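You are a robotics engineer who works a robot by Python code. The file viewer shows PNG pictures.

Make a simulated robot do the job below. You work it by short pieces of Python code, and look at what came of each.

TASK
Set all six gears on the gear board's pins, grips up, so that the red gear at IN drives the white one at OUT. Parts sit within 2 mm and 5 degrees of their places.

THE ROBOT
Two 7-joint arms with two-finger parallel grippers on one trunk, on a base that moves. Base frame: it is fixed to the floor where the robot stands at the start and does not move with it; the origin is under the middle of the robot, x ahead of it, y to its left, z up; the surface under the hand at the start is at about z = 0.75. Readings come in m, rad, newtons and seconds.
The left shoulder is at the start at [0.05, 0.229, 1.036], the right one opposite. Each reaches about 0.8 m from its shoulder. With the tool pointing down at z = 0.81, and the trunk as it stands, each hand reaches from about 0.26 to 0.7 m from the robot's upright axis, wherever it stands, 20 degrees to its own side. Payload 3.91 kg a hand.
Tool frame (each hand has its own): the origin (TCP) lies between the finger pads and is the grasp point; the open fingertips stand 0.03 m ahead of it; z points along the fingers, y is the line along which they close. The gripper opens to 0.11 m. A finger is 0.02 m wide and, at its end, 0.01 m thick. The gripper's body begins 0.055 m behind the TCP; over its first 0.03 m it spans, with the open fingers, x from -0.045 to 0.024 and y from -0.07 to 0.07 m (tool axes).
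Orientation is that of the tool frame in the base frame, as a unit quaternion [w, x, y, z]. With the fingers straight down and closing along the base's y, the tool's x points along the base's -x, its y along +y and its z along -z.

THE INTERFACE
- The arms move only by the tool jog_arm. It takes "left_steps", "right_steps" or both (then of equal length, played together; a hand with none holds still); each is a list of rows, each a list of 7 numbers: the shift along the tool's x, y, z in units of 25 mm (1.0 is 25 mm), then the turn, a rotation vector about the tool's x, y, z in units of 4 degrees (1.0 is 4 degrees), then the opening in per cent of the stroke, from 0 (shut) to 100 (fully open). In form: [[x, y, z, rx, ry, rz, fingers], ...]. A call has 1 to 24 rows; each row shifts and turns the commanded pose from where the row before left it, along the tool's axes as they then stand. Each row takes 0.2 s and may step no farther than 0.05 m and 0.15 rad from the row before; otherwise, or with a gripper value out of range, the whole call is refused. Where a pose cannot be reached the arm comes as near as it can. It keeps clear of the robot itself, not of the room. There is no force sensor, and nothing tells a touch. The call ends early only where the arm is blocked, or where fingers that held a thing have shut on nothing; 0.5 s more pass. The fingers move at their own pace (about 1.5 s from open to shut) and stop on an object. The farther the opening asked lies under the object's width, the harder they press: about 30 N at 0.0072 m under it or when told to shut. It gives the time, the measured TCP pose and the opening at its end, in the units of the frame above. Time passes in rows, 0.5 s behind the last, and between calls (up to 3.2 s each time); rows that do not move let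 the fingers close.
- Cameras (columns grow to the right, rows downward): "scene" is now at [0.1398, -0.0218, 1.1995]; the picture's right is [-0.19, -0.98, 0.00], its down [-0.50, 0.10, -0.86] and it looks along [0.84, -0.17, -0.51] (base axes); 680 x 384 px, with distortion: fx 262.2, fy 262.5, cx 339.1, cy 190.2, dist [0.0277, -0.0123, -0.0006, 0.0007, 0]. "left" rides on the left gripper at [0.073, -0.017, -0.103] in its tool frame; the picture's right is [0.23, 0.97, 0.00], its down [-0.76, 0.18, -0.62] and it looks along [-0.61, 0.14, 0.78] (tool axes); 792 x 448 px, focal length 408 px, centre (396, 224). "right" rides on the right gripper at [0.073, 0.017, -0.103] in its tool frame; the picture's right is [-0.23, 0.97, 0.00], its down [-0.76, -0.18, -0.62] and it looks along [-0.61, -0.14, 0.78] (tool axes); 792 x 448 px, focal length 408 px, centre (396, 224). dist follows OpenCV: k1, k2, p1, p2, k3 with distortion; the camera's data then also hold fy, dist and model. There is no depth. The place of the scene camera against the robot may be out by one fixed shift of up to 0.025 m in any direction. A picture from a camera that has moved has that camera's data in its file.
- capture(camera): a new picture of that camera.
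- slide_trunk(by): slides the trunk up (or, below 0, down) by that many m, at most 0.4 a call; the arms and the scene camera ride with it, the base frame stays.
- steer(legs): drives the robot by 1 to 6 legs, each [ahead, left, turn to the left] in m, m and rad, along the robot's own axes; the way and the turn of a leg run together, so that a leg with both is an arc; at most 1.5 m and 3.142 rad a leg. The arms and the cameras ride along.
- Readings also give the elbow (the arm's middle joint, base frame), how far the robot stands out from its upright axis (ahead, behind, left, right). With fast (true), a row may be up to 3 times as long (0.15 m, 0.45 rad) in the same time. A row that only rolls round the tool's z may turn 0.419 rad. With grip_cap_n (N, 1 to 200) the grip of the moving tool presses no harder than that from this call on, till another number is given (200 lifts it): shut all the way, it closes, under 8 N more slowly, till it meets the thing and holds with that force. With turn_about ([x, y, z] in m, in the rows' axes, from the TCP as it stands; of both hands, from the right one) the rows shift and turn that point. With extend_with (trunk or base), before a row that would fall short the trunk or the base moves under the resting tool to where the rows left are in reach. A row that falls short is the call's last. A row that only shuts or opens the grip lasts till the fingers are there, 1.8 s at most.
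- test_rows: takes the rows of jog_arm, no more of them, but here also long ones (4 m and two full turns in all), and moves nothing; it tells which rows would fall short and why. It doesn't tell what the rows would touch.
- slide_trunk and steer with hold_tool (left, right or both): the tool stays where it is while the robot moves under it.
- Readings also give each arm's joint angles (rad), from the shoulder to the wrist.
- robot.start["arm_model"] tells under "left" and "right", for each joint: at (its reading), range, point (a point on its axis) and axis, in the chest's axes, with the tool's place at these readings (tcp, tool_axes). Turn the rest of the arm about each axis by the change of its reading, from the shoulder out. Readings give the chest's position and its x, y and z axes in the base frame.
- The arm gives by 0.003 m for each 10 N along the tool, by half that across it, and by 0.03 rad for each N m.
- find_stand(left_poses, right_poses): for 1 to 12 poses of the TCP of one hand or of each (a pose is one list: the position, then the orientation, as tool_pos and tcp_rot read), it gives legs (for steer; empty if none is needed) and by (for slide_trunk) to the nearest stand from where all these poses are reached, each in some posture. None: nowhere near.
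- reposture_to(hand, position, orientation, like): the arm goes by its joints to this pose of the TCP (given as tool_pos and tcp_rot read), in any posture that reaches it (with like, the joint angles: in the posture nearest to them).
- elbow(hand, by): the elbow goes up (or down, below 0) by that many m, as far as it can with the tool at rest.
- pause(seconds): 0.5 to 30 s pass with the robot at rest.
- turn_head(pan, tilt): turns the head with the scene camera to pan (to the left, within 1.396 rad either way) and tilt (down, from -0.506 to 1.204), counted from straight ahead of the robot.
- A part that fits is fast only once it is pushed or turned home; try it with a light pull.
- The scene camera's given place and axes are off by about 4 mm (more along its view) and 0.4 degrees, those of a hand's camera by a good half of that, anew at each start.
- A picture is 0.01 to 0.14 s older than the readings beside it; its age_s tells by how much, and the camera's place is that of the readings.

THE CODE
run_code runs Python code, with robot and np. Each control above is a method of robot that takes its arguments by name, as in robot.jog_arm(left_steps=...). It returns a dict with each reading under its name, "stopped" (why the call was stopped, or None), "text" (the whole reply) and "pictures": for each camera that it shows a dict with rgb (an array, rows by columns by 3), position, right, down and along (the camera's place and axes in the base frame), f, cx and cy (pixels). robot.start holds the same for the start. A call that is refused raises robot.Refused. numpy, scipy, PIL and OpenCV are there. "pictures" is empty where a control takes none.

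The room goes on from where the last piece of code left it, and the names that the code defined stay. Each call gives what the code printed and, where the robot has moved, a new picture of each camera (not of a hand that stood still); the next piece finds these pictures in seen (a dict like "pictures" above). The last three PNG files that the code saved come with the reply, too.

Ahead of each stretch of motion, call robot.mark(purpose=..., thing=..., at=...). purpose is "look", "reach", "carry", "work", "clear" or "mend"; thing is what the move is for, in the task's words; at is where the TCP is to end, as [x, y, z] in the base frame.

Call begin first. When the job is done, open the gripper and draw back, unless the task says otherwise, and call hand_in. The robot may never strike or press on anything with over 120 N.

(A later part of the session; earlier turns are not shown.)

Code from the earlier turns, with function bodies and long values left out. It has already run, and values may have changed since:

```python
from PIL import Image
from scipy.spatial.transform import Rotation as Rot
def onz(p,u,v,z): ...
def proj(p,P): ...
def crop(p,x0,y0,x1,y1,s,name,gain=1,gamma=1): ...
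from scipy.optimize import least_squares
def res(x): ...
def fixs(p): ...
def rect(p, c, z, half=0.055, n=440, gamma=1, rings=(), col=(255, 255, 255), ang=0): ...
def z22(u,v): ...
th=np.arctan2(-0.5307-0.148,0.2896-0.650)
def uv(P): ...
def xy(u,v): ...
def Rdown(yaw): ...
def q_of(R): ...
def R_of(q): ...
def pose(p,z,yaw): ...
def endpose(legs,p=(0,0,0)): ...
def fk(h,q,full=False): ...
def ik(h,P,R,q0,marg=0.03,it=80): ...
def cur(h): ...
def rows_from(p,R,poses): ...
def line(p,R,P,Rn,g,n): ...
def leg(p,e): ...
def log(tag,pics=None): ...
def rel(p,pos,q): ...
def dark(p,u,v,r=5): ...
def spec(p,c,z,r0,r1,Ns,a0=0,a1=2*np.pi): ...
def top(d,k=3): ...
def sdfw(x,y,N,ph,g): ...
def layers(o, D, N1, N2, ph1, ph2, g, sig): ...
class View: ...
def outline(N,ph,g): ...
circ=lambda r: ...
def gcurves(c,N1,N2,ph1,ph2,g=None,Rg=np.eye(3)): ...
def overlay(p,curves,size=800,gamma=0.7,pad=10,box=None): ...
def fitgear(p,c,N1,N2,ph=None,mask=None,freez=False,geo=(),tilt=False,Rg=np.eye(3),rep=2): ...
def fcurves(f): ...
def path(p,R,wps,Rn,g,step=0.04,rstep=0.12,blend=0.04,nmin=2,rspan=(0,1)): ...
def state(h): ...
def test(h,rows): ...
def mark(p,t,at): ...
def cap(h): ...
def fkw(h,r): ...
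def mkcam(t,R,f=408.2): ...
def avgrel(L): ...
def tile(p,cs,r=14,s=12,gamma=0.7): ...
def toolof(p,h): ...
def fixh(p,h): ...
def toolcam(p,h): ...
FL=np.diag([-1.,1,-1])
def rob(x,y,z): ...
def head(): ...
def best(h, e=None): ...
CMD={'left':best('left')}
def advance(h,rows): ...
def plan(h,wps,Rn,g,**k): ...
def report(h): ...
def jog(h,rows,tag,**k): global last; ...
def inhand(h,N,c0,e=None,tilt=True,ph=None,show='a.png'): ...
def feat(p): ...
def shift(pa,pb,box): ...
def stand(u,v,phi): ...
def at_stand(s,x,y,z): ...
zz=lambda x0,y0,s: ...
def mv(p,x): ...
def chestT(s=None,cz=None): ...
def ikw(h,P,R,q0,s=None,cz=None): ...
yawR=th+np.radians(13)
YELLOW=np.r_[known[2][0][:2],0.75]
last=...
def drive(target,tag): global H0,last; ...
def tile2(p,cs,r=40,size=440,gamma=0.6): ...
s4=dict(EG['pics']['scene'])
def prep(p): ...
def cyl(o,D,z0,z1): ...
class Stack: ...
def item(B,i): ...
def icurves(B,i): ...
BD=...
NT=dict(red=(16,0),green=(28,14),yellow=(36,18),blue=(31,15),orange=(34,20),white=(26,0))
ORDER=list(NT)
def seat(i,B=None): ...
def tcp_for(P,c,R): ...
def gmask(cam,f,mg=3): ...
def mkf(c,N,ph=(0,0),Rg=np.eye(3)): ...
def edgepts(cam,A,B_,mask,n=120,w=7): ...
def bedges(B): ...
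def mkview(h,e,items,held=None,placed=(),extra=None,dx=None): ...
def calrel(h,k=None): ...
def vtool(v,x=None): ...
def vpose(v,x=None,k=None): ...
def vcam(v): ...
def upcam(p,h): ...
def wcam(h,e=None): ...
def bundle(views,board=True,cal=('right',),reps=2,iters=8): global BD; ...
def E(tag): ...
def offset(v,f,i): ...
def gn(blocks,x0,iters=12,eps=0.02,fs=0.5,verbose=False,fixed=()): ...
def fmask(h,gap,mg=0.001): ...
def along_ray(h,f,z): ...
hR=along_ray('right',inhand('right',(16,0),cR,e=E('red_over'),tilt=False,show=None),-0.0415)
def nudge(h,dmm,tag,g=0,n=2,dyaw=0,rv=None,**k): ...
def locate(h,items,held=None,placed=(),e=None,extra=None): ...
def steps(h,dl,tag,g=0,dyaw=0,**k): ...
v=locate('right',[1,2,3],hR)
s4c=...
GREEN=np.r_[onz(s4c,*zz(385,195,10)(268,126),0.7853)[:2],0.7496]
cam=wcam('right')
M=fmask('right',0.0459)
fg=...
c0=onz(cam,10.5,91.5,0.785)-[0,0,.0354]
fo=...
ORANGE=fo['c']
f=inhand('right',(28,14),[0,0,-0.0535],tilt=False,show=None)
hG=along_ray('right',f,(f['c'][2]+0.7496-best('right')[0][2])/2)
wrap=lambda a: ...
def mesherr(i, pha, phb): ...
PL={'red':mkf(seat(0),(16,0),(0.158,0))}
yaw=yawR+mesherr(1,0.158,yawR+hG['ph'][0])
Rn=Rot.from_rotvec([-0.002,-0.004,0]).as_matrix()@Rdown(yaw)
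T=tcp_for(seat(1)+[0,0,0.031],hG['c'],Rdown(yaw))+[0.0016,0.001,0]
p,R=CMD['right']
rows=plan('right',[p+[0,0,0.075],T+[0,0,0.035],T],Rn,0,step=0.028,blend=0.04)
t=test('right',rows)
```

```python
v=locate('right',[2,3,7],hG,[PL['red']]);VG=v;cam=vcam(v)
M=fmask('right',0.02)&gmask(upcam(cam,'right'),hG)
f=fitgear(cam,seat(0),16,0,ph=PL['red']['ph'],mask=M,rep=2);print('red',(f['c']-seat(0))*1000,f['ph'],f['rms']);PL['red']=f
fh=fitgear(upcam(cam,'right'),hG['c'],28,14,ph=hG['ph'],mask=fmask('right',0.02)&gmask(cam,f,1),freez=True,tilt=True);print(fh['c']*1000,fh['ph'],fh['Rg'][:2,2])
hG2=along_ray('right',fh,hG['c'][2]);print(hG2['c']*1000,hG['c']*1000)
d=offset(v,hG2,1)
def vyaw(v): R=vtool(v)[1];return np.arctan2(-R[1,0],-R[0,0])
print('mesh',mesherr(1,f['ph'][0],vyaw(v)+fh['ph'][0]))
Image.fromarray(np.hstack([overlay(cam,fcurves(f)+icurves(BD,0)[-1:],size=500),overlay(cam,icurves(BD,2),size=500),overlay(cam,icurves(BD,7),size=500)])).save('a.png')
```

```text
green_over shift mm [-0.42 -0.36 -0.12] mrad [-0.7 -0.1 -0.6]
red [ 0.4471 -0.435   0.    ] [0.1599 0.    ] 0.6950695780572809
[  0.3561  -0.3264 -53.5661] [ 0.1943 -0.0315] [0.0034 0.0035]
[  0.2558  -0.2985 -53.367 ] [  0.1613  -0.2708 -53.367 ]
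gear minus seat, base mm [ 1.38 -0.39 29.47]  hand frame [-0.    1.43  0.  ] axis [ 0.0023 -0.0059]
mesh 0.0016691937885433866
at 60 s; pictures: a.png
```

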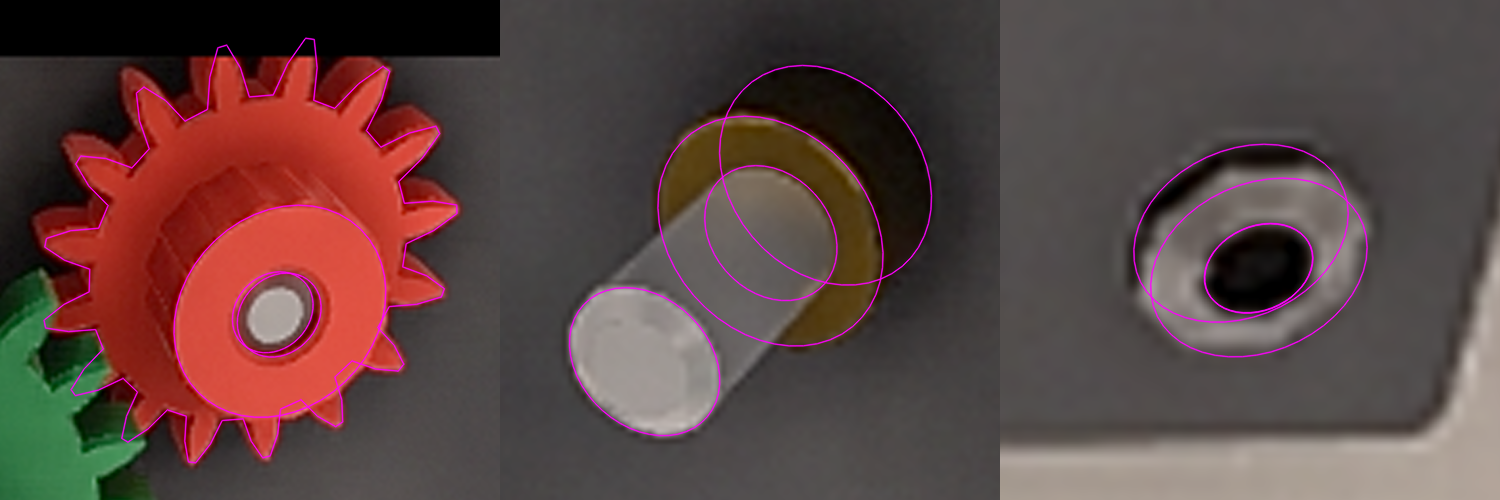

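```python
hG=hG2;hG['Rg']=np.eye(3)
e=steps('right',[[-d[0],-d[1],-1.5],[0,0,-2],[0,0,-2.5],[0,0,-3]],'green_in1')
v=locate('right',[2,3,7],hG,[PL['red']]);d=offset(v,hG,1);print('mesh',mesherr(1,PL['red']['ph'][0],vyaw(v)+hG['ph'][0]))
print(shift(E('green_over')['pics']['right'],e['pics']['right'],(350,50,430,110)))
```

```text
right t 61.5 stopped None p [ 1.0089 -0.2083  0.8351] tilt [0.0055 0.    ] yaw -1.8497 gap 0.0198 
   err mm [-0.1021 -0.934  -0.1762] mrad [ 2.0396 -1.4917 -2.1347] q [1.276, 1.089, -1.283, 2.293, 1.487, -1.674, 1.541] chest [1.2069, 0.1467, 1.0362]
green_in1 shift mm [-0.54  0.25  0.21] mrad [-0.3 -0.1 -0.3]
gear minus seat, base mm [-0.18  0.62 22.03]  hand frame [-0.54 -0.34  0.  ] axis [-0.0056  0.0003]
mesh 0.0008739107565221005
(array([-1.9604,  1.176 ]), 0.961)
at 62 s; pictures: scene, right
```

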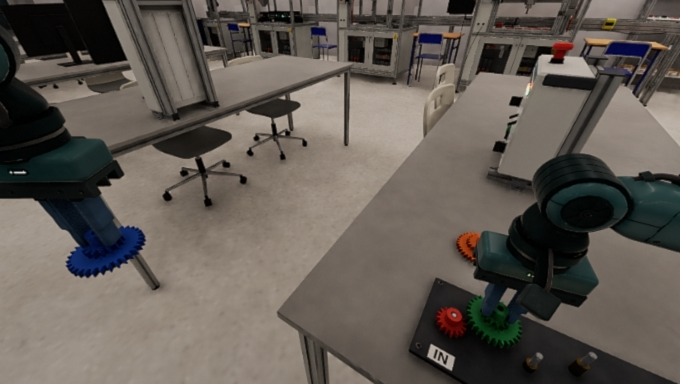

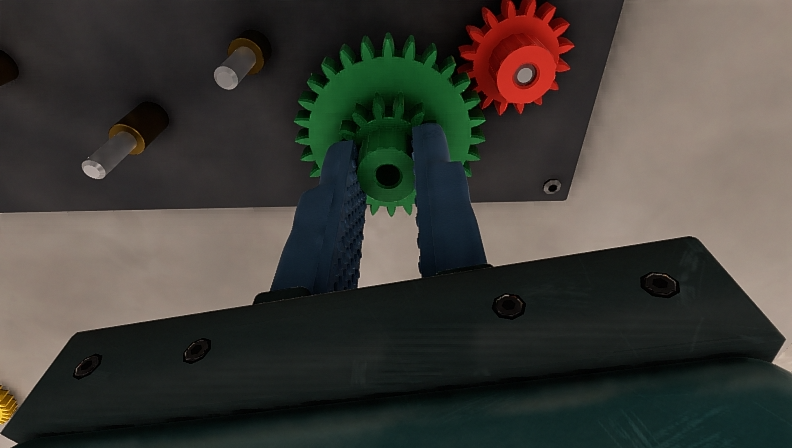

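```python
cam=vcam(v)
fh=fitgear(upcam(cam,'right'),hG['c'],28,14,ph=hG['ph'],mask=fmask('right',0.02)&gmask(cam,PL['red'],1),freez=True,tilt=True);print(fh['c']*1000,fh['ph'],fh['Rg'][:2,2])
d=offset(v,fh,1)
a=E('green_over')['pics']['right'];b=e['pics']['right']
for box in [(372,158,406,192),(360,90,420,130),(315,150,345,215),(420,130,465,190)]: print(box,shift(a,b,box))
Image.fromarray(np.hstack([overlay(upcam(p_,'right'),fcurves(hG),size=750,gamma=0.55) for p_ in(a,b)])).save('a.png')
crop(e['pics']['scene'],420,270,550,360,9,'b.png',gamma=0.6)
```

```text
[  1.0037  -0.1489 -53.5316] [ 0.2284 -0.0026] [-0.0148 -0.0016]
gear minus seat, base mm [-0.24 -0.14 21.87]  hand frame [ 0.2  -0.19  0.  ] axis [-0.0031  0.0149]
(372, 158, 406, 192) (array([-0.1413, -0.2122]), 0.997)
(360, 90, 420, 130) (array([-1.1111,  0.5223]), 0.97)
(315, 150, 345, 215) (array([0.6087, 2.2024]), 0.928)
(420, 130, 465, 190) (array([-0.3432,  0.1839]), 0.993)
at 62 s; pictures: a.png, b.png
```

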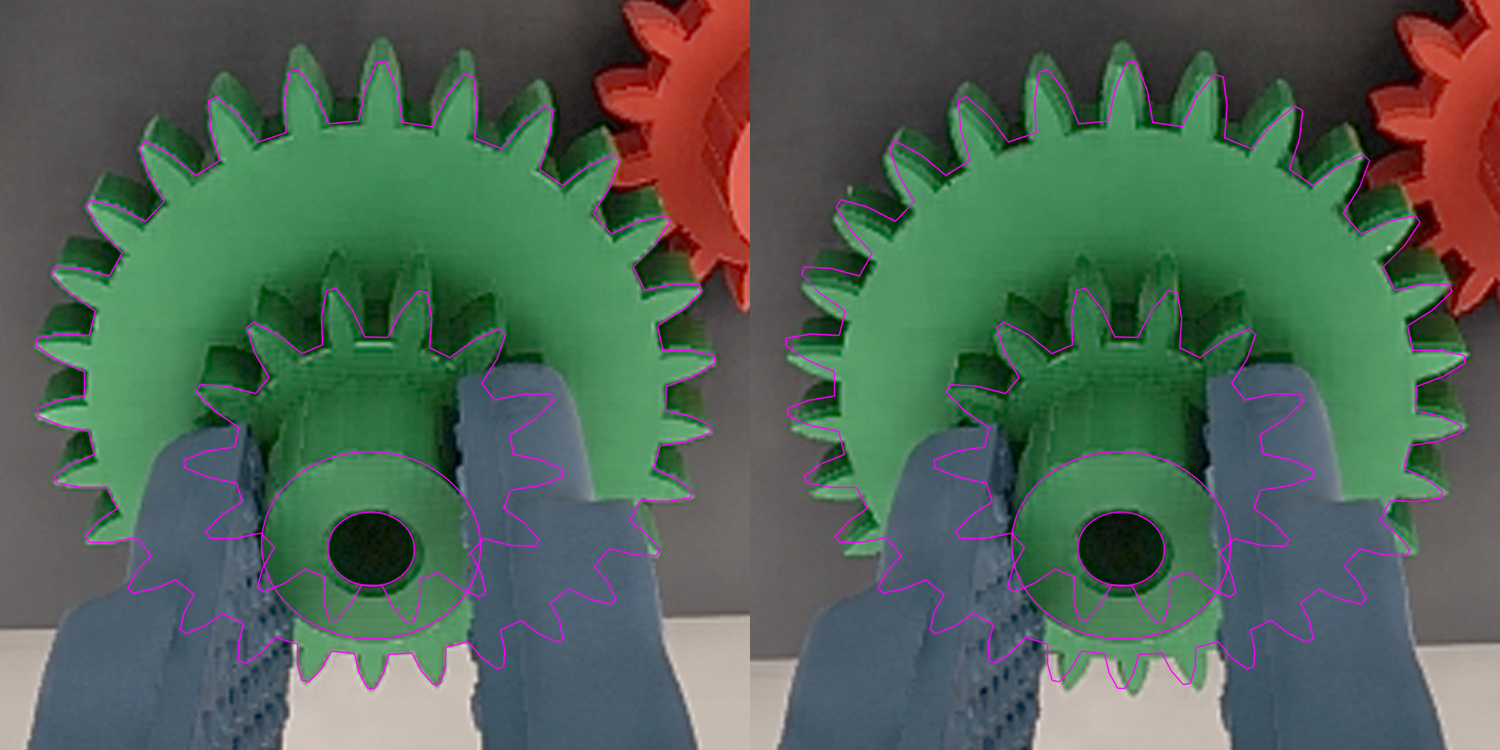

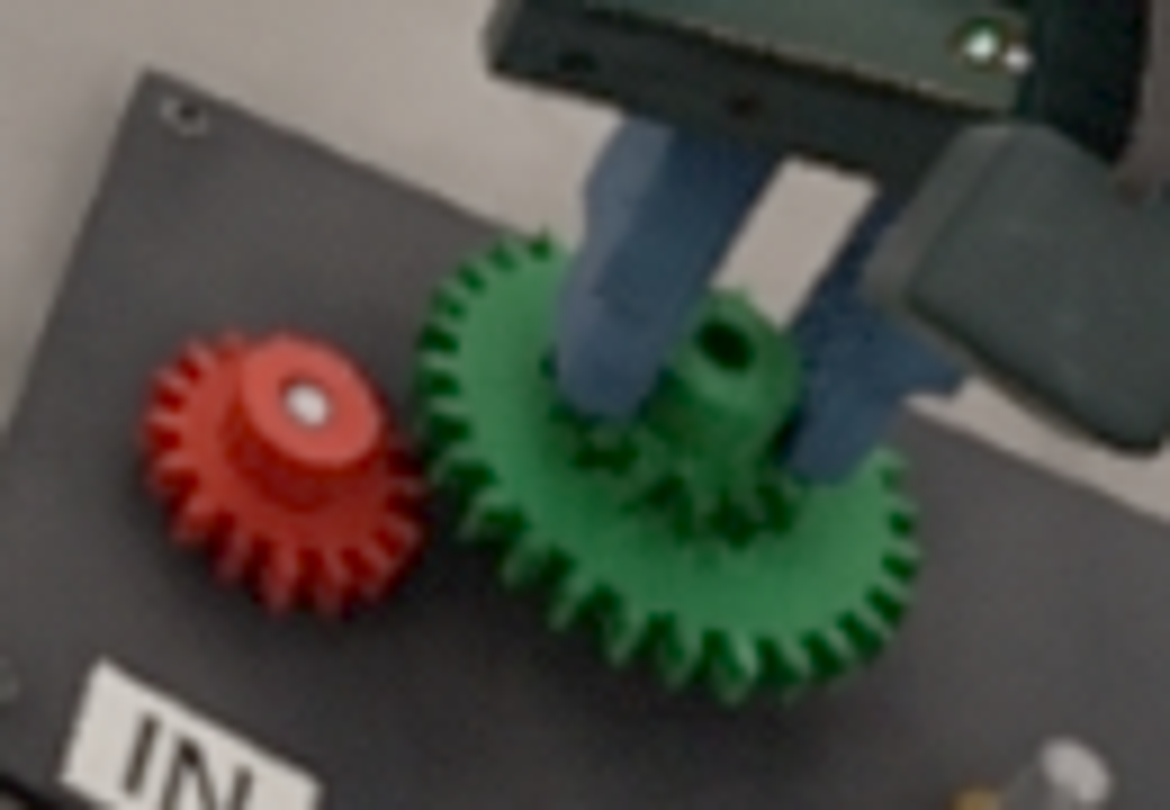

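```python
def check(h,i,items,held,refit=True,show='a.png',extra=None):
    name=ORDER[i];placed=[PL[k] for k in ORDER[:i]]
    v=locate(h,items,held,placed,extra=extra);cam=vcam(v);cu=upcam(cam,h);FM=fmask(h,last[h+'_finger_gap']);prev=ORDER[i-1]
    M=FM.copy()
    for f in placed: M&=gmask(cam,f,1)|~gmask(cu,dict(held,N=(held['N'][0]-5,held['N'][1])),0)
    fh=fitgear(cu,held['c'],*NT[name],ph=held['ph'],mask=M,freez=True,tilt=True,Rg=held['Rg'])
    print('in hand',(fh['c']*1000).round(2),fh['ph'],fh['Rg'][:2,2],round(fh['rms'],2))
    if refit:
        f=fitgear(cam,PL[prev]['c'],*NT[prev],ph=PL[prev]['ph'],mask=FM&gmask(cu,held,2));print(prev,((f['c']-seat(i-1))*1000).round(2),f['ph'],round(f['rms'],2));PL[prev]=f
    d=offset(v,fh,i);me=mesherr(i,PL[prev]['ph'][1 if NT[prev][1] else 0],vyaw(v)+fh['ph'][0]);print('mesh',round(me,4))
    p,R=vtool(v);zt=0.028 if NT[name][1] else 0.017;dg=(p+R@FL@(fh['c']+fh['Rg'][:,2]*zt)-seat(i))*1000;print('grip off axis',dg[:2].round(2))
    if show: Image.fromarray(overlay(cam,fcurves(PL[prev])+[p+c@(R@FL).T for c in fcurves(fh)],size=900,gamma=0.6)).save(show)
    return v,fh,d,me,dg
me=mesherr(1,PL['red']['ph'][0],vyaw(v)+fh['ph'][0]);print(me)
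e=steps('right',[[0.15,-0.5,-2],[0,0,-4],[0,0,-3]],'green_in2',dyaw=me)
v,fh,d,me,dg=check('right',1,[2,3,7],fh)
```

```text
-0.03319742159696722
right t 62.6 stopped None p [ 1.0088 -0.2078  0.8269] tilt [ 0.0051 -0.0075] yaw -1.8826 gap 0.0198 
   err mm [-0.3691  0.0503  0.6278] mrad [-5.3299 -1.2256 -1.8241] q [1.257, 1.093, -1.293, 2.297, 1.456, -1.655, 1.574] chest [1.2069, 0.1468, 1.0362]
green_in2 shift mm [-0.39  0.04  0.26] mrad [-0.4 -0.5 -0.1]
in hand [  1.04  -0.14 -53.23] [ 0.2286 -0.0044] [-0.0233 -0.0008] 0.57
red [ 0.46 -0.44  0.  ] [0.1587 0.    ] 0.72
gear minus seat, base mm [-0.24 -0.31 14.03]  hand frame [ 0.37 -0.13 -0.  ] axis [0.0008 0.0303]
mesh -0.0001
grip off axis [-0.21  0.54]
at 63 s; pictures: scene, right, a.png
```

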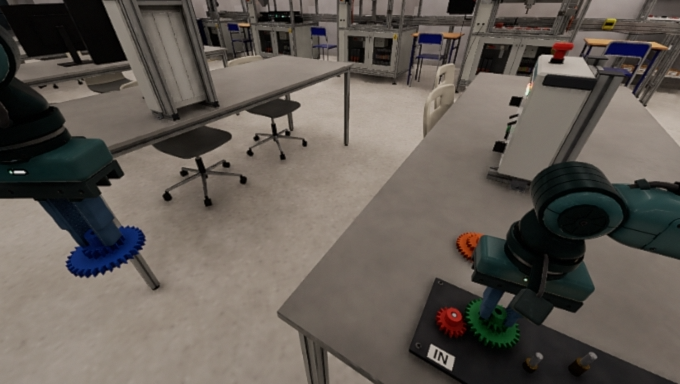

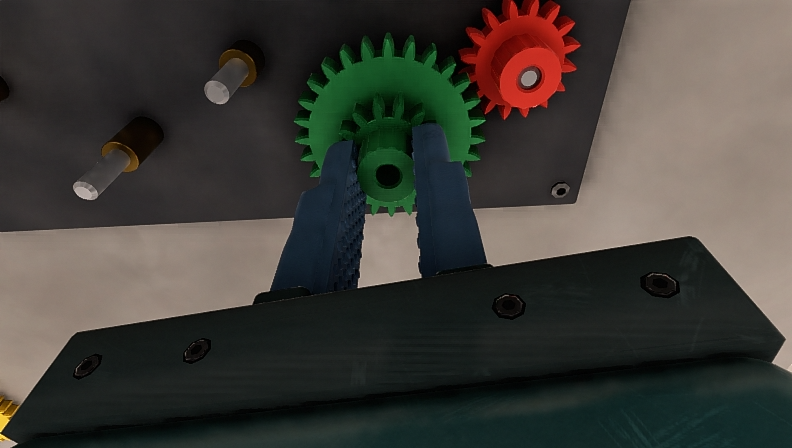

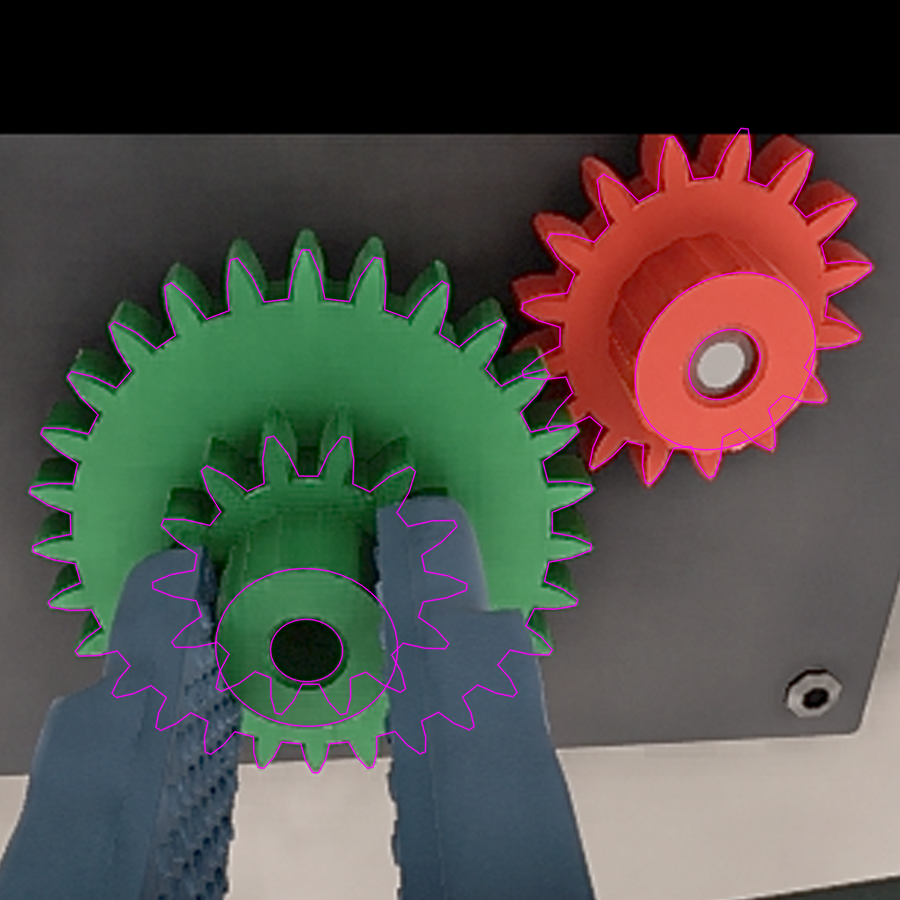

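```python
def insert(h,dl,tag,held,dyaw=0,ax=(0,0),g=0,**k):
    # turn about the gear's foot so that its axis comes upright, then the listed shifts (mm)
    p,R=CMD[h];Rn=Rot.from_rotvec([ax[1],-ax[0],dyaw]).as_matrix()@R;p1=p+(R-Rn)@FL@held['c']
    return jog(h,rows_from(p,R,[(p1+a/1000,Rn,g) for a in np.cumsum(np.array(dl,float),0)]),tag,**k)
e=insert('right',[[0.1,0.2,-2],[0,0,-4],[0,0,-4.5],[0,0,-3]],'green_in3',fh,ax=(0,0.02))
v,fh,d,me,dg=check('right',1,[2,3,7],fh)
```

```text
right t 63.6 stopped None p [ 1.0089 -0.2094  0.8146] tilt [0.0073 0.0179] yaw -1.8804 gap 0.0198 
   err mm [-0.4116 -0.6407  1.8342] mrad [ 0.0593 -3.3443  0.3053] q [1.229, 1.084, -1.309, 2.271, 1.442, -1.637, 1.553] chest [1.207, 0.147, 1.0363]
green_in3 shift mm [-0.55  0.27 -0.38] mrad [-0.7 -0.5 -0.7]
in hand [  1.15  -0.17 -53.49] [0.2296 0.0002] [-0.0237 -0.0023] 0.52
red [ 0.44 -0.38  0.  ] [0.159 0.   ] 0.69
gear minus seat, base mm [-0.28 -0.38  0.83]  hand frame [ 0.45 -0.15  0.01] axis [-0.0027  0.006 ]
mesh -0.0027
grip off axis [-0.36 -0.21]
at 64 s; pictures: scene, right, a.png
```

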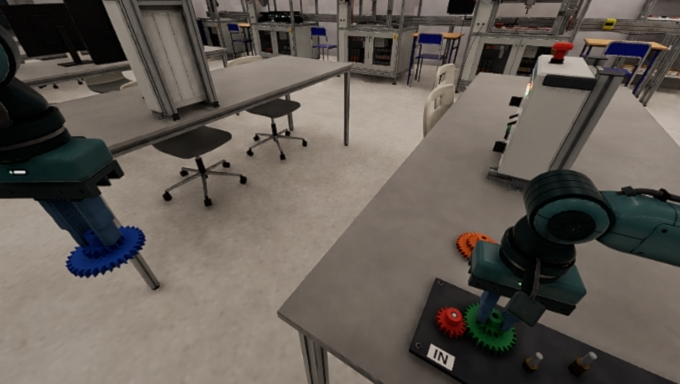

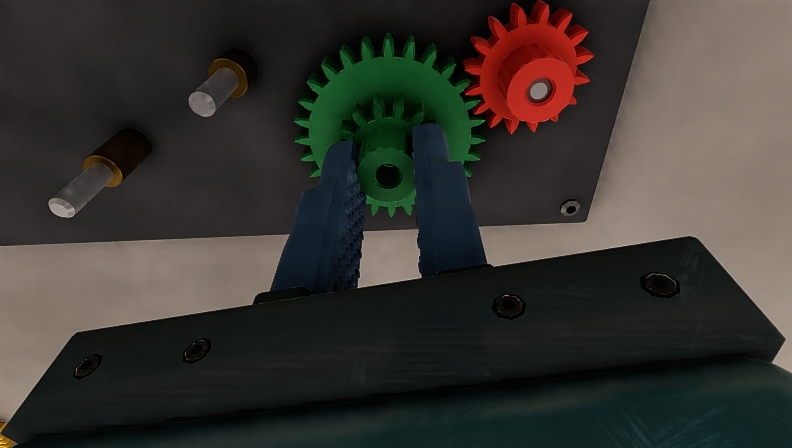

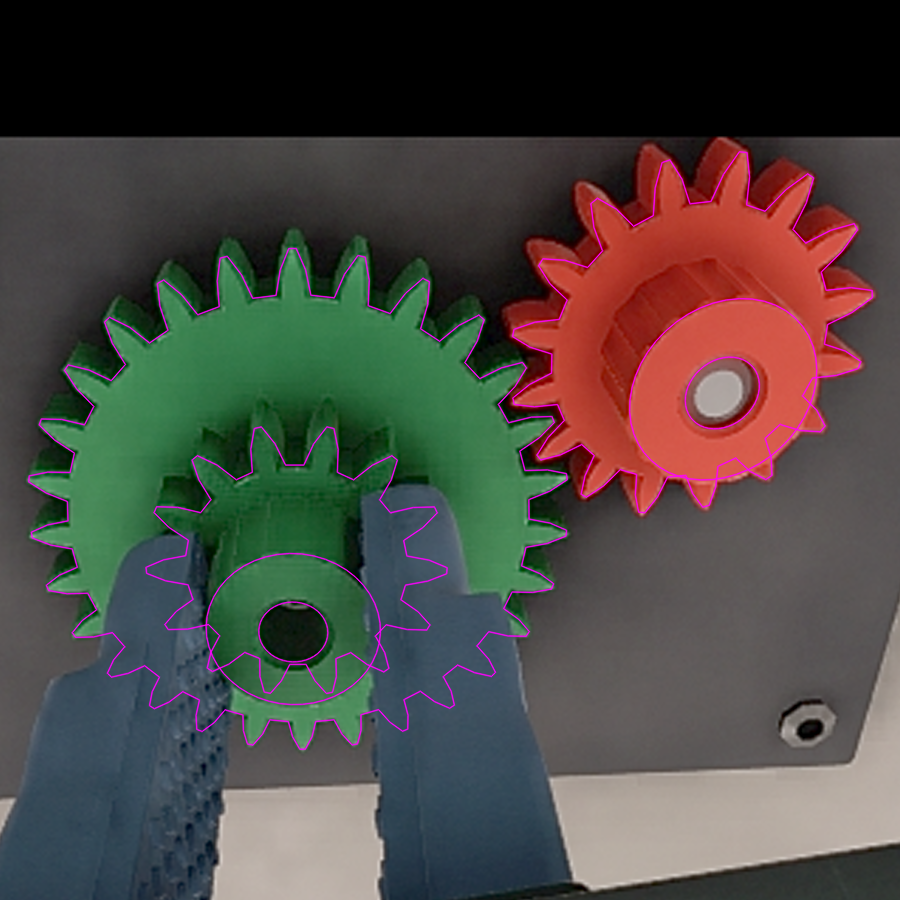

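```python
def release(h,i,items,held,extra=None):
    name=ORDER[i];p,R=CMD[h];mark('clear',name+' gear',p+[0,0,0.07])
    e=jog(h,[[0,0,0,0,0,0,38],[0,0,0,0,0,0,38]],name+'_rel')
    v=locate(h,items,held,[PL[k] for k in ORDER[:i]],extra=extra);cam=vcam(v);M=fmask(h,last[h+'_finger_gap'])
    for k in ORDER[:i]: M&=gmask(cam,PL[k],1)|~gmask(upcam(cam,h),dict(held,N=(held['N'][0]-5,held['N'][1])),0)
    f=fitgear(cam,seat(i)+[0,0,.0008],*NT[name],ph=held['ph']+vyaw(v),mask=M,freez=True,tilt=True);print(name,'minus seat',((f['c']-seat(i))*1000).round(2),f['ph'],f['Rg'][:2,2],round(f['rms'],2))
    Image.fromarray(overlay(cam,fcurves(f),size=600)).save('a.png');f['Rg']=np.eye(3);PL[name]=f;return v
v=release('right',1,[2,3,7],fh)
p,R=CMD['right']
if last['right_finger_gap']>0.035: e=jog('right',plan('right',[[p[0],p[1],0.895]],Rdown(head()-0.2),42,step=0.03,rspan=(0.3,1)),'green_clear')
H0=np.r_[last['chest position'][:2],head()]
for kw in [dict(right_poses=[pose(YELLOW,0.803,yawR),pose(seat(2),0.83,yawR),pose(seat(5),0.86,yawR)],left_poses=[pose(ORANGE,0.803,th),pose(seat(4),0.86,th)]),
           dict(right_poses=[pose(YELLOW,0.803,yawR),pose(seat(2),0.83,yawR),pose(seat(5),0.86,yawR)],left_poses=[pose(xy(0.6,0.37),0.803,th),pose(seat(4),0.86,th)]),
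           dict(right_poses=[pose(xy(0.15,0.3),0.803,yawR)],left_poses=[pose(xy(0.6,0.37),0.803,th),pose(seat(4),0.86,th)]),
           dict(right_poses=[pose(xy(-0.1,0.25),0.803,yawR)],left_poses=[pose(xy(0.4,0.33),0.803,th)])]:
    r=robot.find_stand(**kw)
    if r['legs']: e=endpose(r['legs'],H0);print(r['legs'],r['by'],uv(e),np.degrees(e[2]-th))
    else: print(r['legs'])
```

```text
right t 64.6 stopped None p [ 1.0084 -0.2098  0.8131] tilt [-0.001   0.0173] yaw -1.8814 gap 0.0418 
   err mm [-0.8363 -1.0008  0.3255] mrad [-0.5587  4.9314 -0.5276] q [1.229, 1.077, -1.312, 2.267, 1.435, -1.644, 1.557] chest [1.2068, 0.1468, 1.0362]
green_rel shift mm [-0.38 -0.29 -0.31] mrad [-0.3  0.4 -0.5]
green minus seat [-0.22 -0.35  0.95] [-1.6467 -1.8743] [0.0004 0.0006] 0.51
right t 65.9 stopped None p [ 1.0083 -0.2107  0.8935] tilt [0.0003 0.0054] yaw -1.6923 gap 0.0456 
   err mm [-1.0026 -1.9608 -1.483 ] mrad [ 5.4067 -0.2547 -4.0222] q [1.386, 1.059, -1.18, 2.264, 1.653, -1.806, 1.401] chest [1.2067, 0.1469, 1.0362]
[[0.0, -0.15, 0.0], [0.0, 0.0, -0.524]] 0.0 [ 0.366  -0.1791] 2.67251998944341
[[0.0, -0.15, 0.0], [0.0, 0.0, -0.524]] 0.0 [ 0.366  -0.1791] 2.67251998944341
[[0.0, -0.15, 0.0], [0.0, 0.0, -0.524]] 0.0 [ 0.366  -0.1791] 2.67251998944341
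[[0.0, -0.15, 0.0], [0.0, 0.0, -0.524]] 0.0 [ 0.366  -0.1791] 2.67251998944341
at 66 s; pictures: scene, right, a.png
```

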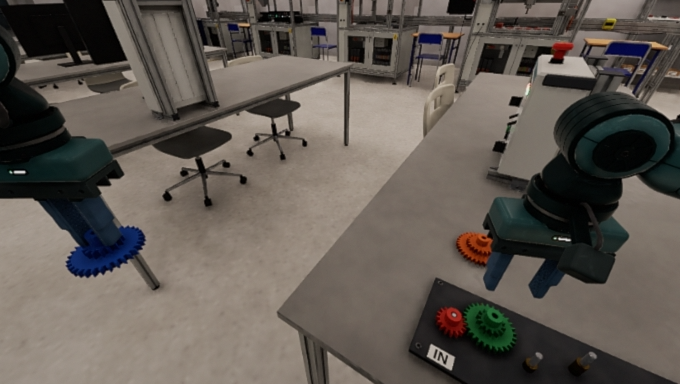

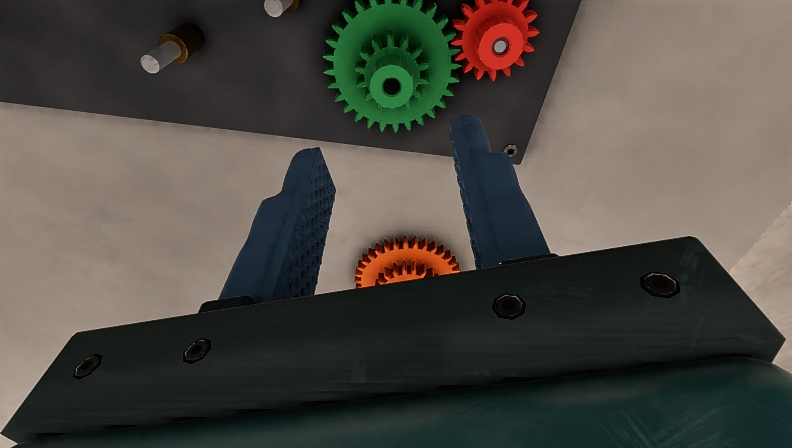

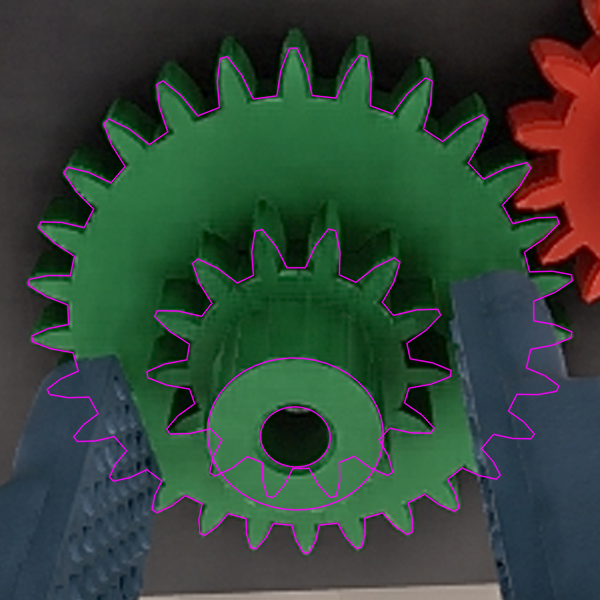

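```python
YELLOW=np.array([0.5456,-0.2519,0.7496]);WHITE=np.array([0.6428,-0.0981,0.7496])
mark('reach','yellow gear',YELLOW+[0,0,0.053])
Fs=stand(0.375,-0.208,2.5)
e=drive(Fs,'standF')
p,R=CMD['right'];T=YELLOW+[0,0,0.092];yawY=th+0.05
rows=plan('right',[T+[0,0,0.03],T],Rdown(yawY),42,step=0.038,blend=0.035);t=test('right',rows+[[0,0,1.6,0,0,0,42]]);print(len(rows),t)
if 'every' in t and not last['stopped']: e=jog('right',rows,'yellow_pre')
```

```text
stand [ 0.3732 -0.2091] 2.780055021596978 [0.418, 0.295, 0.58, 0.554]
left t 67.8 stopped None p [ 1.2014 -0.3094  0.9607] tilt [-0.0006 -0.0022] yaw -2.0099 gap 0.0196 
   err mm [ 1.2363 -1.0851  1.0359] mrad [-1.7366  0.4893 -0.7845] q [1.787, 1.236, -1.422, 2.058, -1.337, 1.845, -2.281] chest [1.0777, 0.1576, 1.036]
right t 67.8 stopped None p [ 0.7273 -0.0553  0.8927] tilt [0.0022 0.0045] yaw -2.2161 gap 0.0456 
   err mm [-1.9459 -3.0391 -2.2952] mrad [ 4.5108 -2.2168 -5.6618] q [1.386, 1.058, -1.182, 2.264, 1.651, -1.806, 1.403] chest [1.0777, 0.1576, 1.036]
11 every row is in reach
right t 70.8 stopped None p [ 0.5412 -0.253   0.8385] tilt [0.0011 0.0022] yaw -2.0128 gap 0.0456 
   err mm [-4.3531 -1.0953 -3.1187] mrad [ 2.2256 -1.0881 -3.8953] q [1.422, 0.618, -1.279, 0.995, 1.358, -1.677, 0.351] chest [1.0769, 0.1566, 1.0339]
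at 71 s; pictures: scene, right, left
```

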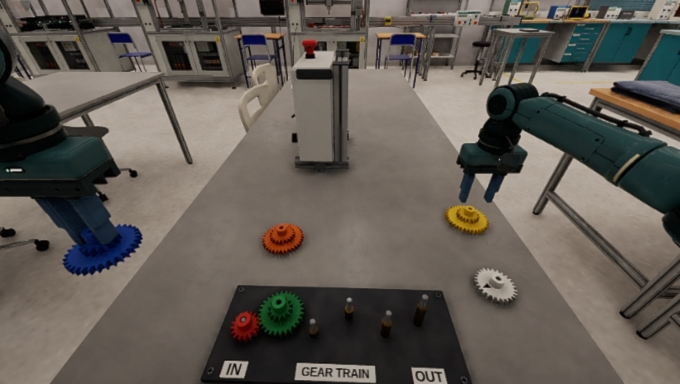

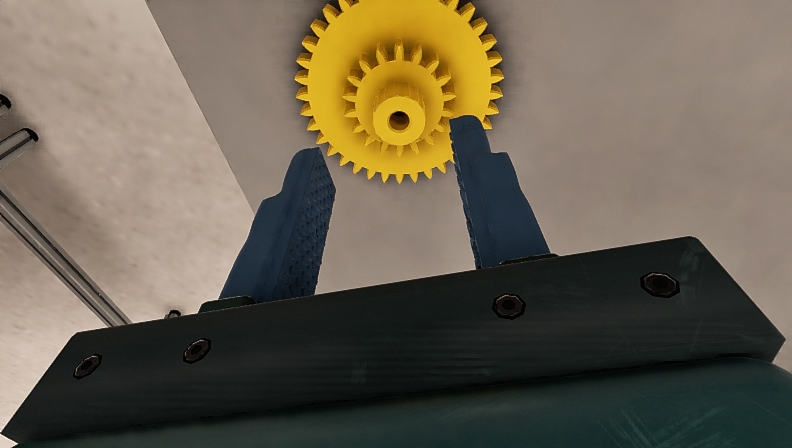

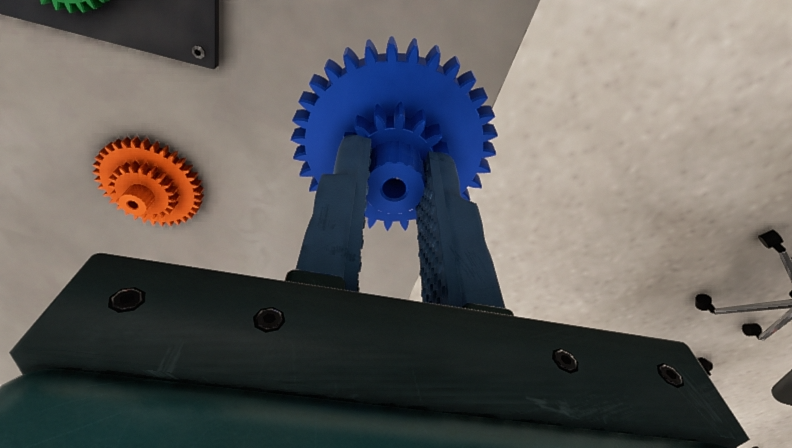

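```python
cam=wcam('right');f=fitgear(cam,YELLOW,36,18,ph=[0.037,0.217],mask=fmask('right',0.0456));print(f['c'],f['ph'],f['rms'])
p,R=best('right');T=(f['c']+YELLOW)/2+[0,0,0.0533]
mark('reach','yellow gear',T)
e=nudge('right',(T-p)*1000,'yellow_at',g=42,n=3,rv=[-0.001,0,0])
f=inhand('right',(36,18),[0,0,-0.0535],tilt=False)
```

```text
[ 0.5463 -0.2526  0.7496] [0.0372 0.211 ] 0.5175232621411648
right t 71.8 stopped None p [ 0.5476 -0.253   0.8016] tilt [-0.      0.0018] yaw -2.0136 gap 0.0456 
   err mm [-2.7744 -1.7915 -4.3966] mrad [ 2.8442  0.0038 -4.6937] q [1.354, 0.618, -1.281, 1.014, 1.335, -1.614, 0.368] chest [1.0769, 0.1566, 1.0339]
   gear in hand frame [  1.4884  -1.2754 -53.038 ] ph [ 0.1302 -0.0452] axis [0. 0.] rms 0.619
at 72 s; pictures: scene, right, a.png
```

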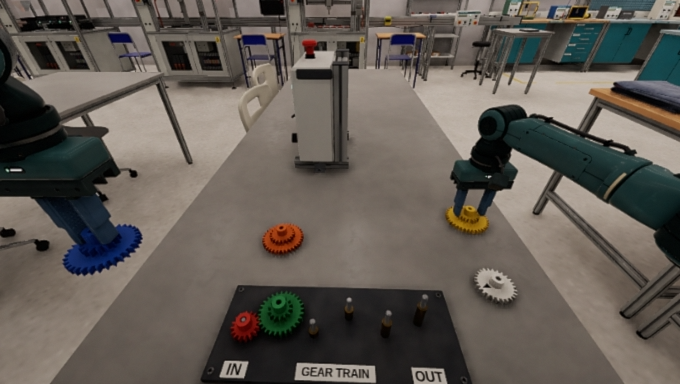

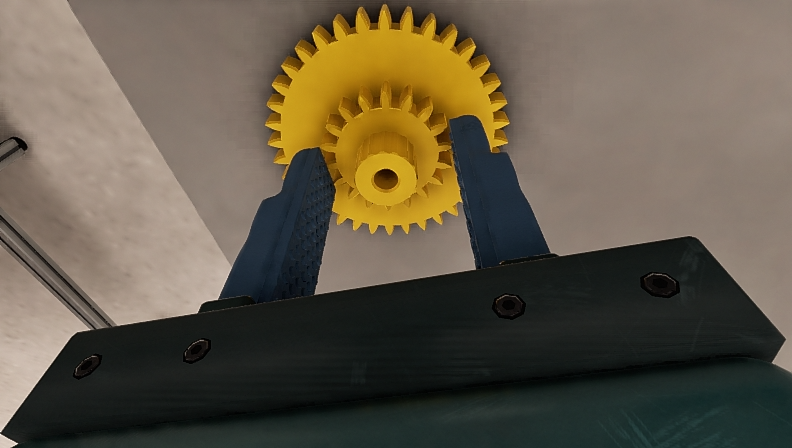

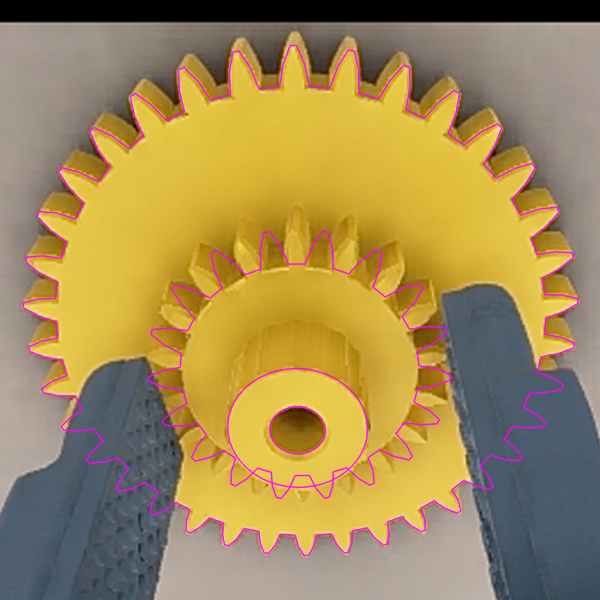

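```python
e=jog('right',[[-1.0/25,-1.1/25,0,0,0,0,34],[0,0,0,0,0,0,0],[0,0,0,0,0,0,0]],'yellow_grip')
f=inhand('right',(36,18),[0,0,-0.053],tilt=False,ph=[0.13,0.13])
hY=along_ray('right',f,(f['c'][2]+0.7496-best('right')[0][2])/2);print(hY['c'])
y0=th+0.15;yaw=y0+mesherr(2,PL['green']['ph'][1],y0+hY['ph'][0]);print(yaw-y0)
Rn=Rot.from_rotvec([-0.0035,0,0.004]).as_matrix()@Rdown(yaw)
T=tcp_for(seat(2)+[0,0,0.032],hY['c'],Rdown(yaw))+[0.002,0.002,0.0025]
p,R=CMD['right'];rows=plan('right',[p+[0,0,0.075],np.r_[T[:2],0.925],T],Rn,0,step=0.030,blend=0.04);t=test('right',rows);print(T,len(rows),t)
if 0.017<last['right_finger_gap']<0.023 and 'every' in t:
    mark('carry','yellow gear',tcp_for(seat(2),hY['c'],Rn))
    e=jog('right',rows,'yellow_over')
```

```text
right t 72.9 stopped None p [ 0.5461 -0.2525  0.8008] tilt [0.0005 0.0019] yaw -2.0149 gap 0.0206 
   err mm [-2.811  -0.8446 -5.2362] mrad [ 2.8608 -0.4997 -5.9932] q [1.354, 0.616, -1.281, 1.005, 1.335, -1.614, 0.363] chest [1.0769, 0.1566, 1.0339]
   gear in hand frame [  0.3518  -0.2526 -52.7925] ph [0.1296 0.1311] axis [0. 0.] rms 0.517
[-0.0001 -0.0001 -0.052 ]
0.07172915432638338
[ 0.9737 -0.1567  0.8573] 24 every row is in reach
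right t 78.1 stopped None p [ 0.9704 -0.1617  0.8541] tilt [ 0.     -0.0001] yaw -1.8417 gap 0.0206 
   err mm [-3.3378 -4.9781 -3.2188] mrad [ 3.4098 -0.0487 -8.5109] q [1.56, 0.162, -1.529, 1.887, 1.573, -1.613, 1.555] chest [1.0772, 0.1566, 1.0341]
at 78 s; pictures: scene, right, a.png
```

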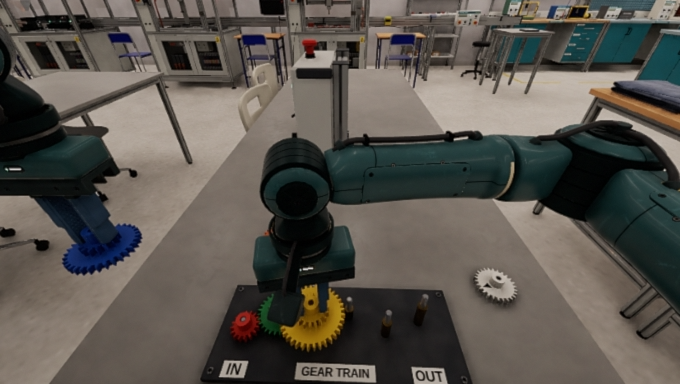

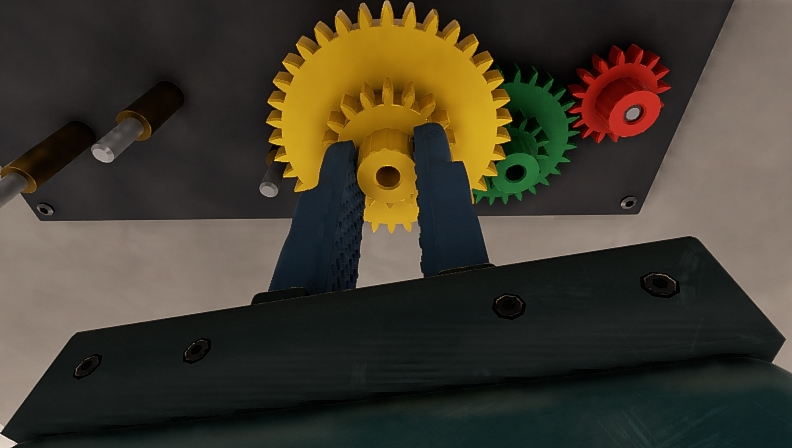

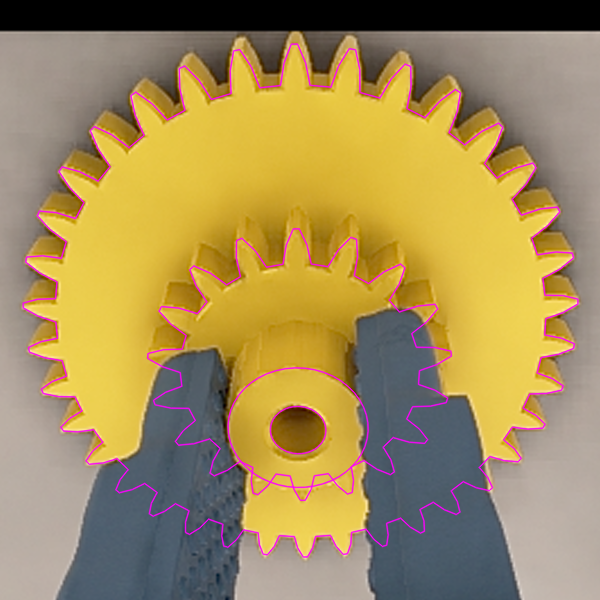

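```python
v,fh,d,me,dg=check('right',2,[3,4,6,7],hY)
cam=vcam(v);VY=v
f=fitgear(cam,seat(0)+[0,0,.0009],16,0,ph=PL['red']['ph'],mask=gmask(cam,PL['green'],0));print('red',(f['c']-seat(0))*1000,f['ph'])
Image.fromarray(np.hstack([overlay(cam,icurves(BD,i),size=330) for i in(0,3,4,5,7)])).save('b.png')
```

```text
yellow_over shift mm [-0.16  0.31 -0.22] mrad [-0.   0.6 -0.7]
in hand [  0.22  -0.18 -52.68] [0.1308 0.1358] [0.0062 0.0013] 0.58
green [-0.1  -0.56  0.95] [-1.6494 -1.885 ] 0.86
gear minus seat, base mm [-1.64 -2.94 30.37]  hand frame [ 3.27 -0.79 -0.  ] axis [ 0.0001 -0.0062]
mesh 0.0081
grip off axis [-1.63 -3.11]
red [ 0.4819 -0.2154  0.9   ] [0.1612 0.    ]
at 78 s; pictures: a.png, b.png
```

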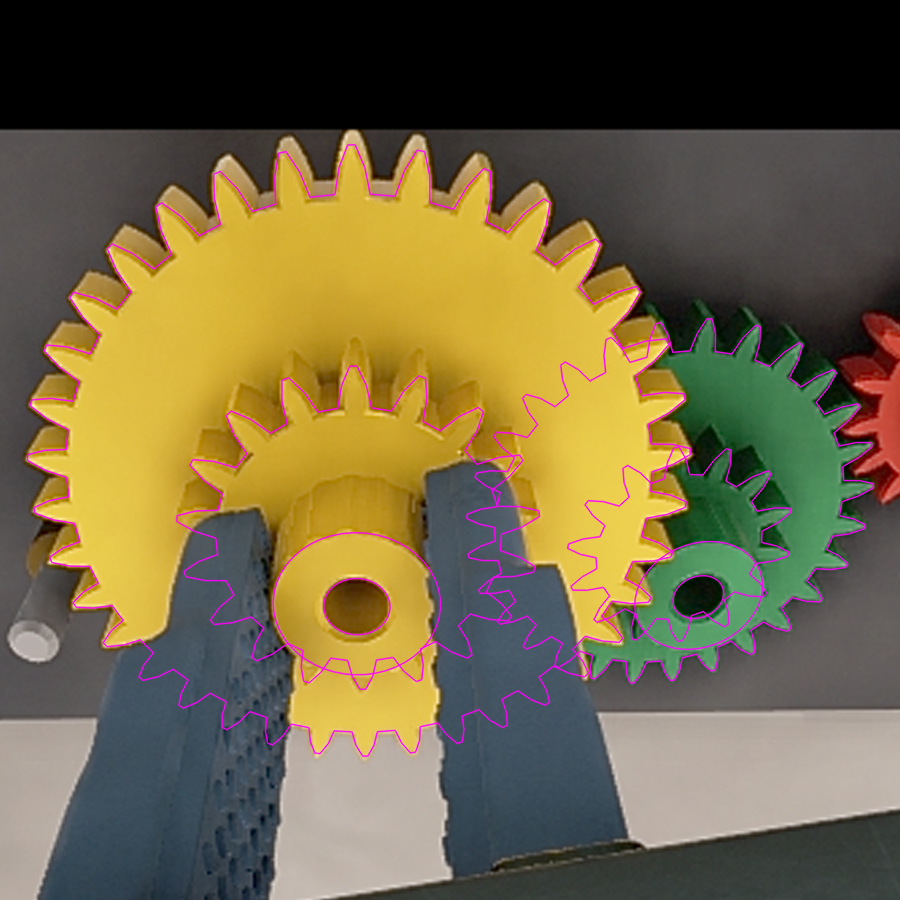

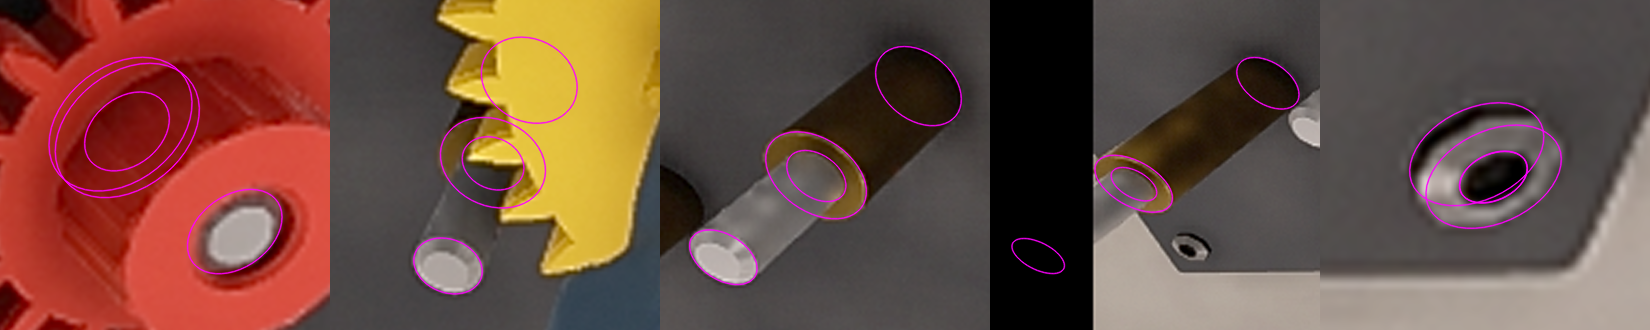

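```python
e=insert('right',[[(-d[0]-.1)/2,(-d[1]-.25)/2,-1],[(-d[0]-.1)/2,(-d[1]-.25)/2,-1.5]],'yellow_al1',fh,dyaw=me)
v,fh,d,me,dg=check('right',2,[3,4,6,7],fh,show=None)
```

```text
right t 78.8 stopped None p [ 0.9719 -0.1599  0.8524] tilt [ 0.0004 -0.0001] yaw -1.8321 gap 0.0206 
   err mm [-3.3902 -5.8803 -2.4176] mrad [ 3.4132 -0.3351 -7.0465] q [1.557, 0.159, -1.532, 1.892, 1.569, -1.609, 1.553] chest [1.0772, 0.1566, 1.0341]
yellow_al1 shift mm [-0.12  0.31 -0.32] mrad [-0.1  1.1 -1.3]
in hand [  0.22  -0.15 -52.67] [0.131  0.1339] [0.0073 0.001 ] 0.61
green [-0.05 -0.57  0.95] [-1.6495 -1.8801] 0.86
gear minus seat, base mm [-0.09 -1.15 28.58]  hand frame [ 1.13  0.21 -0.  ] axis [-0.0002 -0.0071]
mesh -0.003
grip off axis [-0.1  -1.35]
at 79 s; pictures: scene
```

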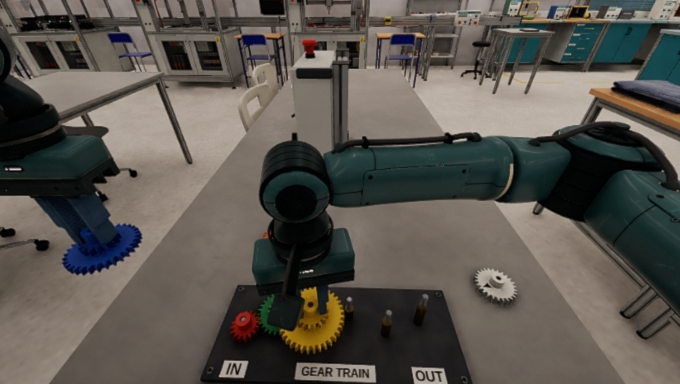

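```python
e=insert('right',[[0,0.7,-1],[0,0,-2],[0,0,-2.5],[0,0,-3]],'yellow_in1',fh)
v,fh,d,me,dg=check('right',2,[3,4,6,7],fh,show=None)
```

```text
right t 80.0 stopped None p [ 0.9718 -0.1585  0.8439] tilt [ 0.0007 -0.    ] yaw -1.8339 gap 0.0209 
   err mm [-3.4708 -5.199  -2.3991] mrad [ 3.4676 -0.6532 -8.8356] q [1.543, 0.162, -1.546, 1.897, 1.552, -1.599, 1.557] chest [1.0772, 0.1566, 1.0341]
yellow_in1 shift mm [ 0.02 -0.03 -0.26] mrad [ 0.   0.7 -0.4]
in hand [  0.16  -0.19 -52.41] [0.1304 0.1327] [0.0042 0.0014] 0.79
green [-0.08 -0.68  0.95] [-1.648  -1.8799] 0.82
gear minus seat, base mm [-0.01 -0.03 20.42]  hand frame [ 0.04 -0.   -0.  ] axis [ 0.0003 -0.0045]
mesh -0.0015
grip off axis [-0.   -0.16]
at 80 s; pictures: scene, right
```

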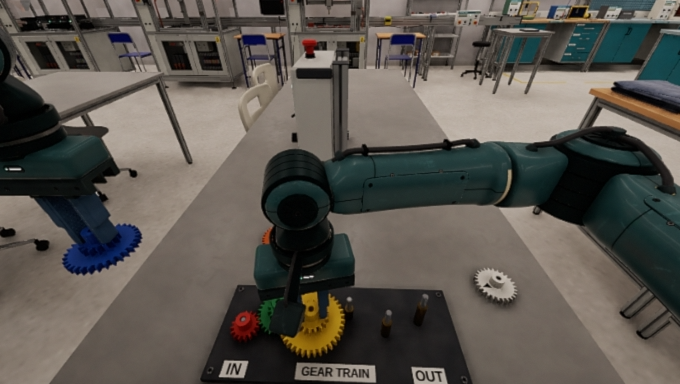

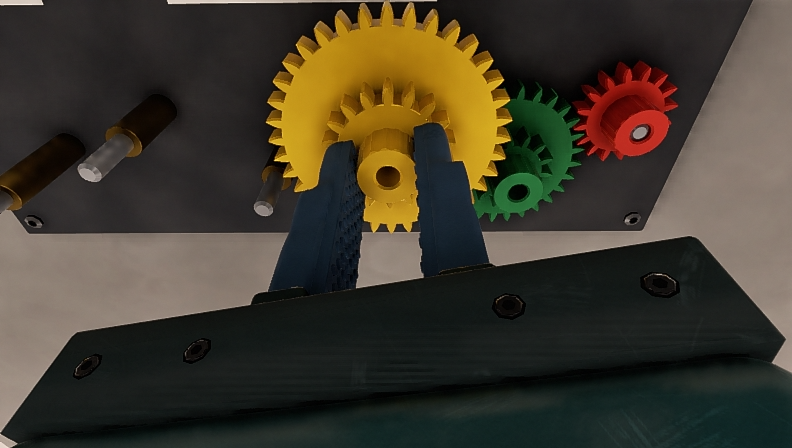

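```python
e=insert('right',[[0,-0.1,-4],[0,0,-5],[0,0,-4.5],[0,0,-4],[0,0,-2.6]],'yellow_in2',fh)
v,fh,d,me,dg=check('right',2,[3,4,6,7],fh)
```

```text
right t 81.4 stopped None p [ 0.9722 -0.1584  0.8243] tilt [0.0001 0.0009] yaw -1.8338 gap 0.0209 
   err mm [-3.0739 -4.9596 -1.9358] mrad [ 4.3763 -0.0552 -8.7472] q [1.51, 0.162, -1.58, 1.894, 1.51, -1.573, 1.555] chest [1.0772, 0.1568, 1.0342]
yellow_in2 shift mm [-0.38 -0.11  0.3 ] mrad [-0.5  0.  -0.1]
in hand [  0.13  -0.19 -52.46] [0.1308 0.1332] [0.0085 0.0018] 0.99
green [ 0.01 -0.67  0.95] [-1.647  -1.8769] 0.81
gear minus seat, base mm [-0.02  0.07  1.29]  hand frame [-0.07 -0.04 -0.  ] axis [-0.0005 -0.009 ]
mesh -0.0035
grip off axis [-0.03 -0.18]
at 81 s; pictures: scene, right, a.png
```

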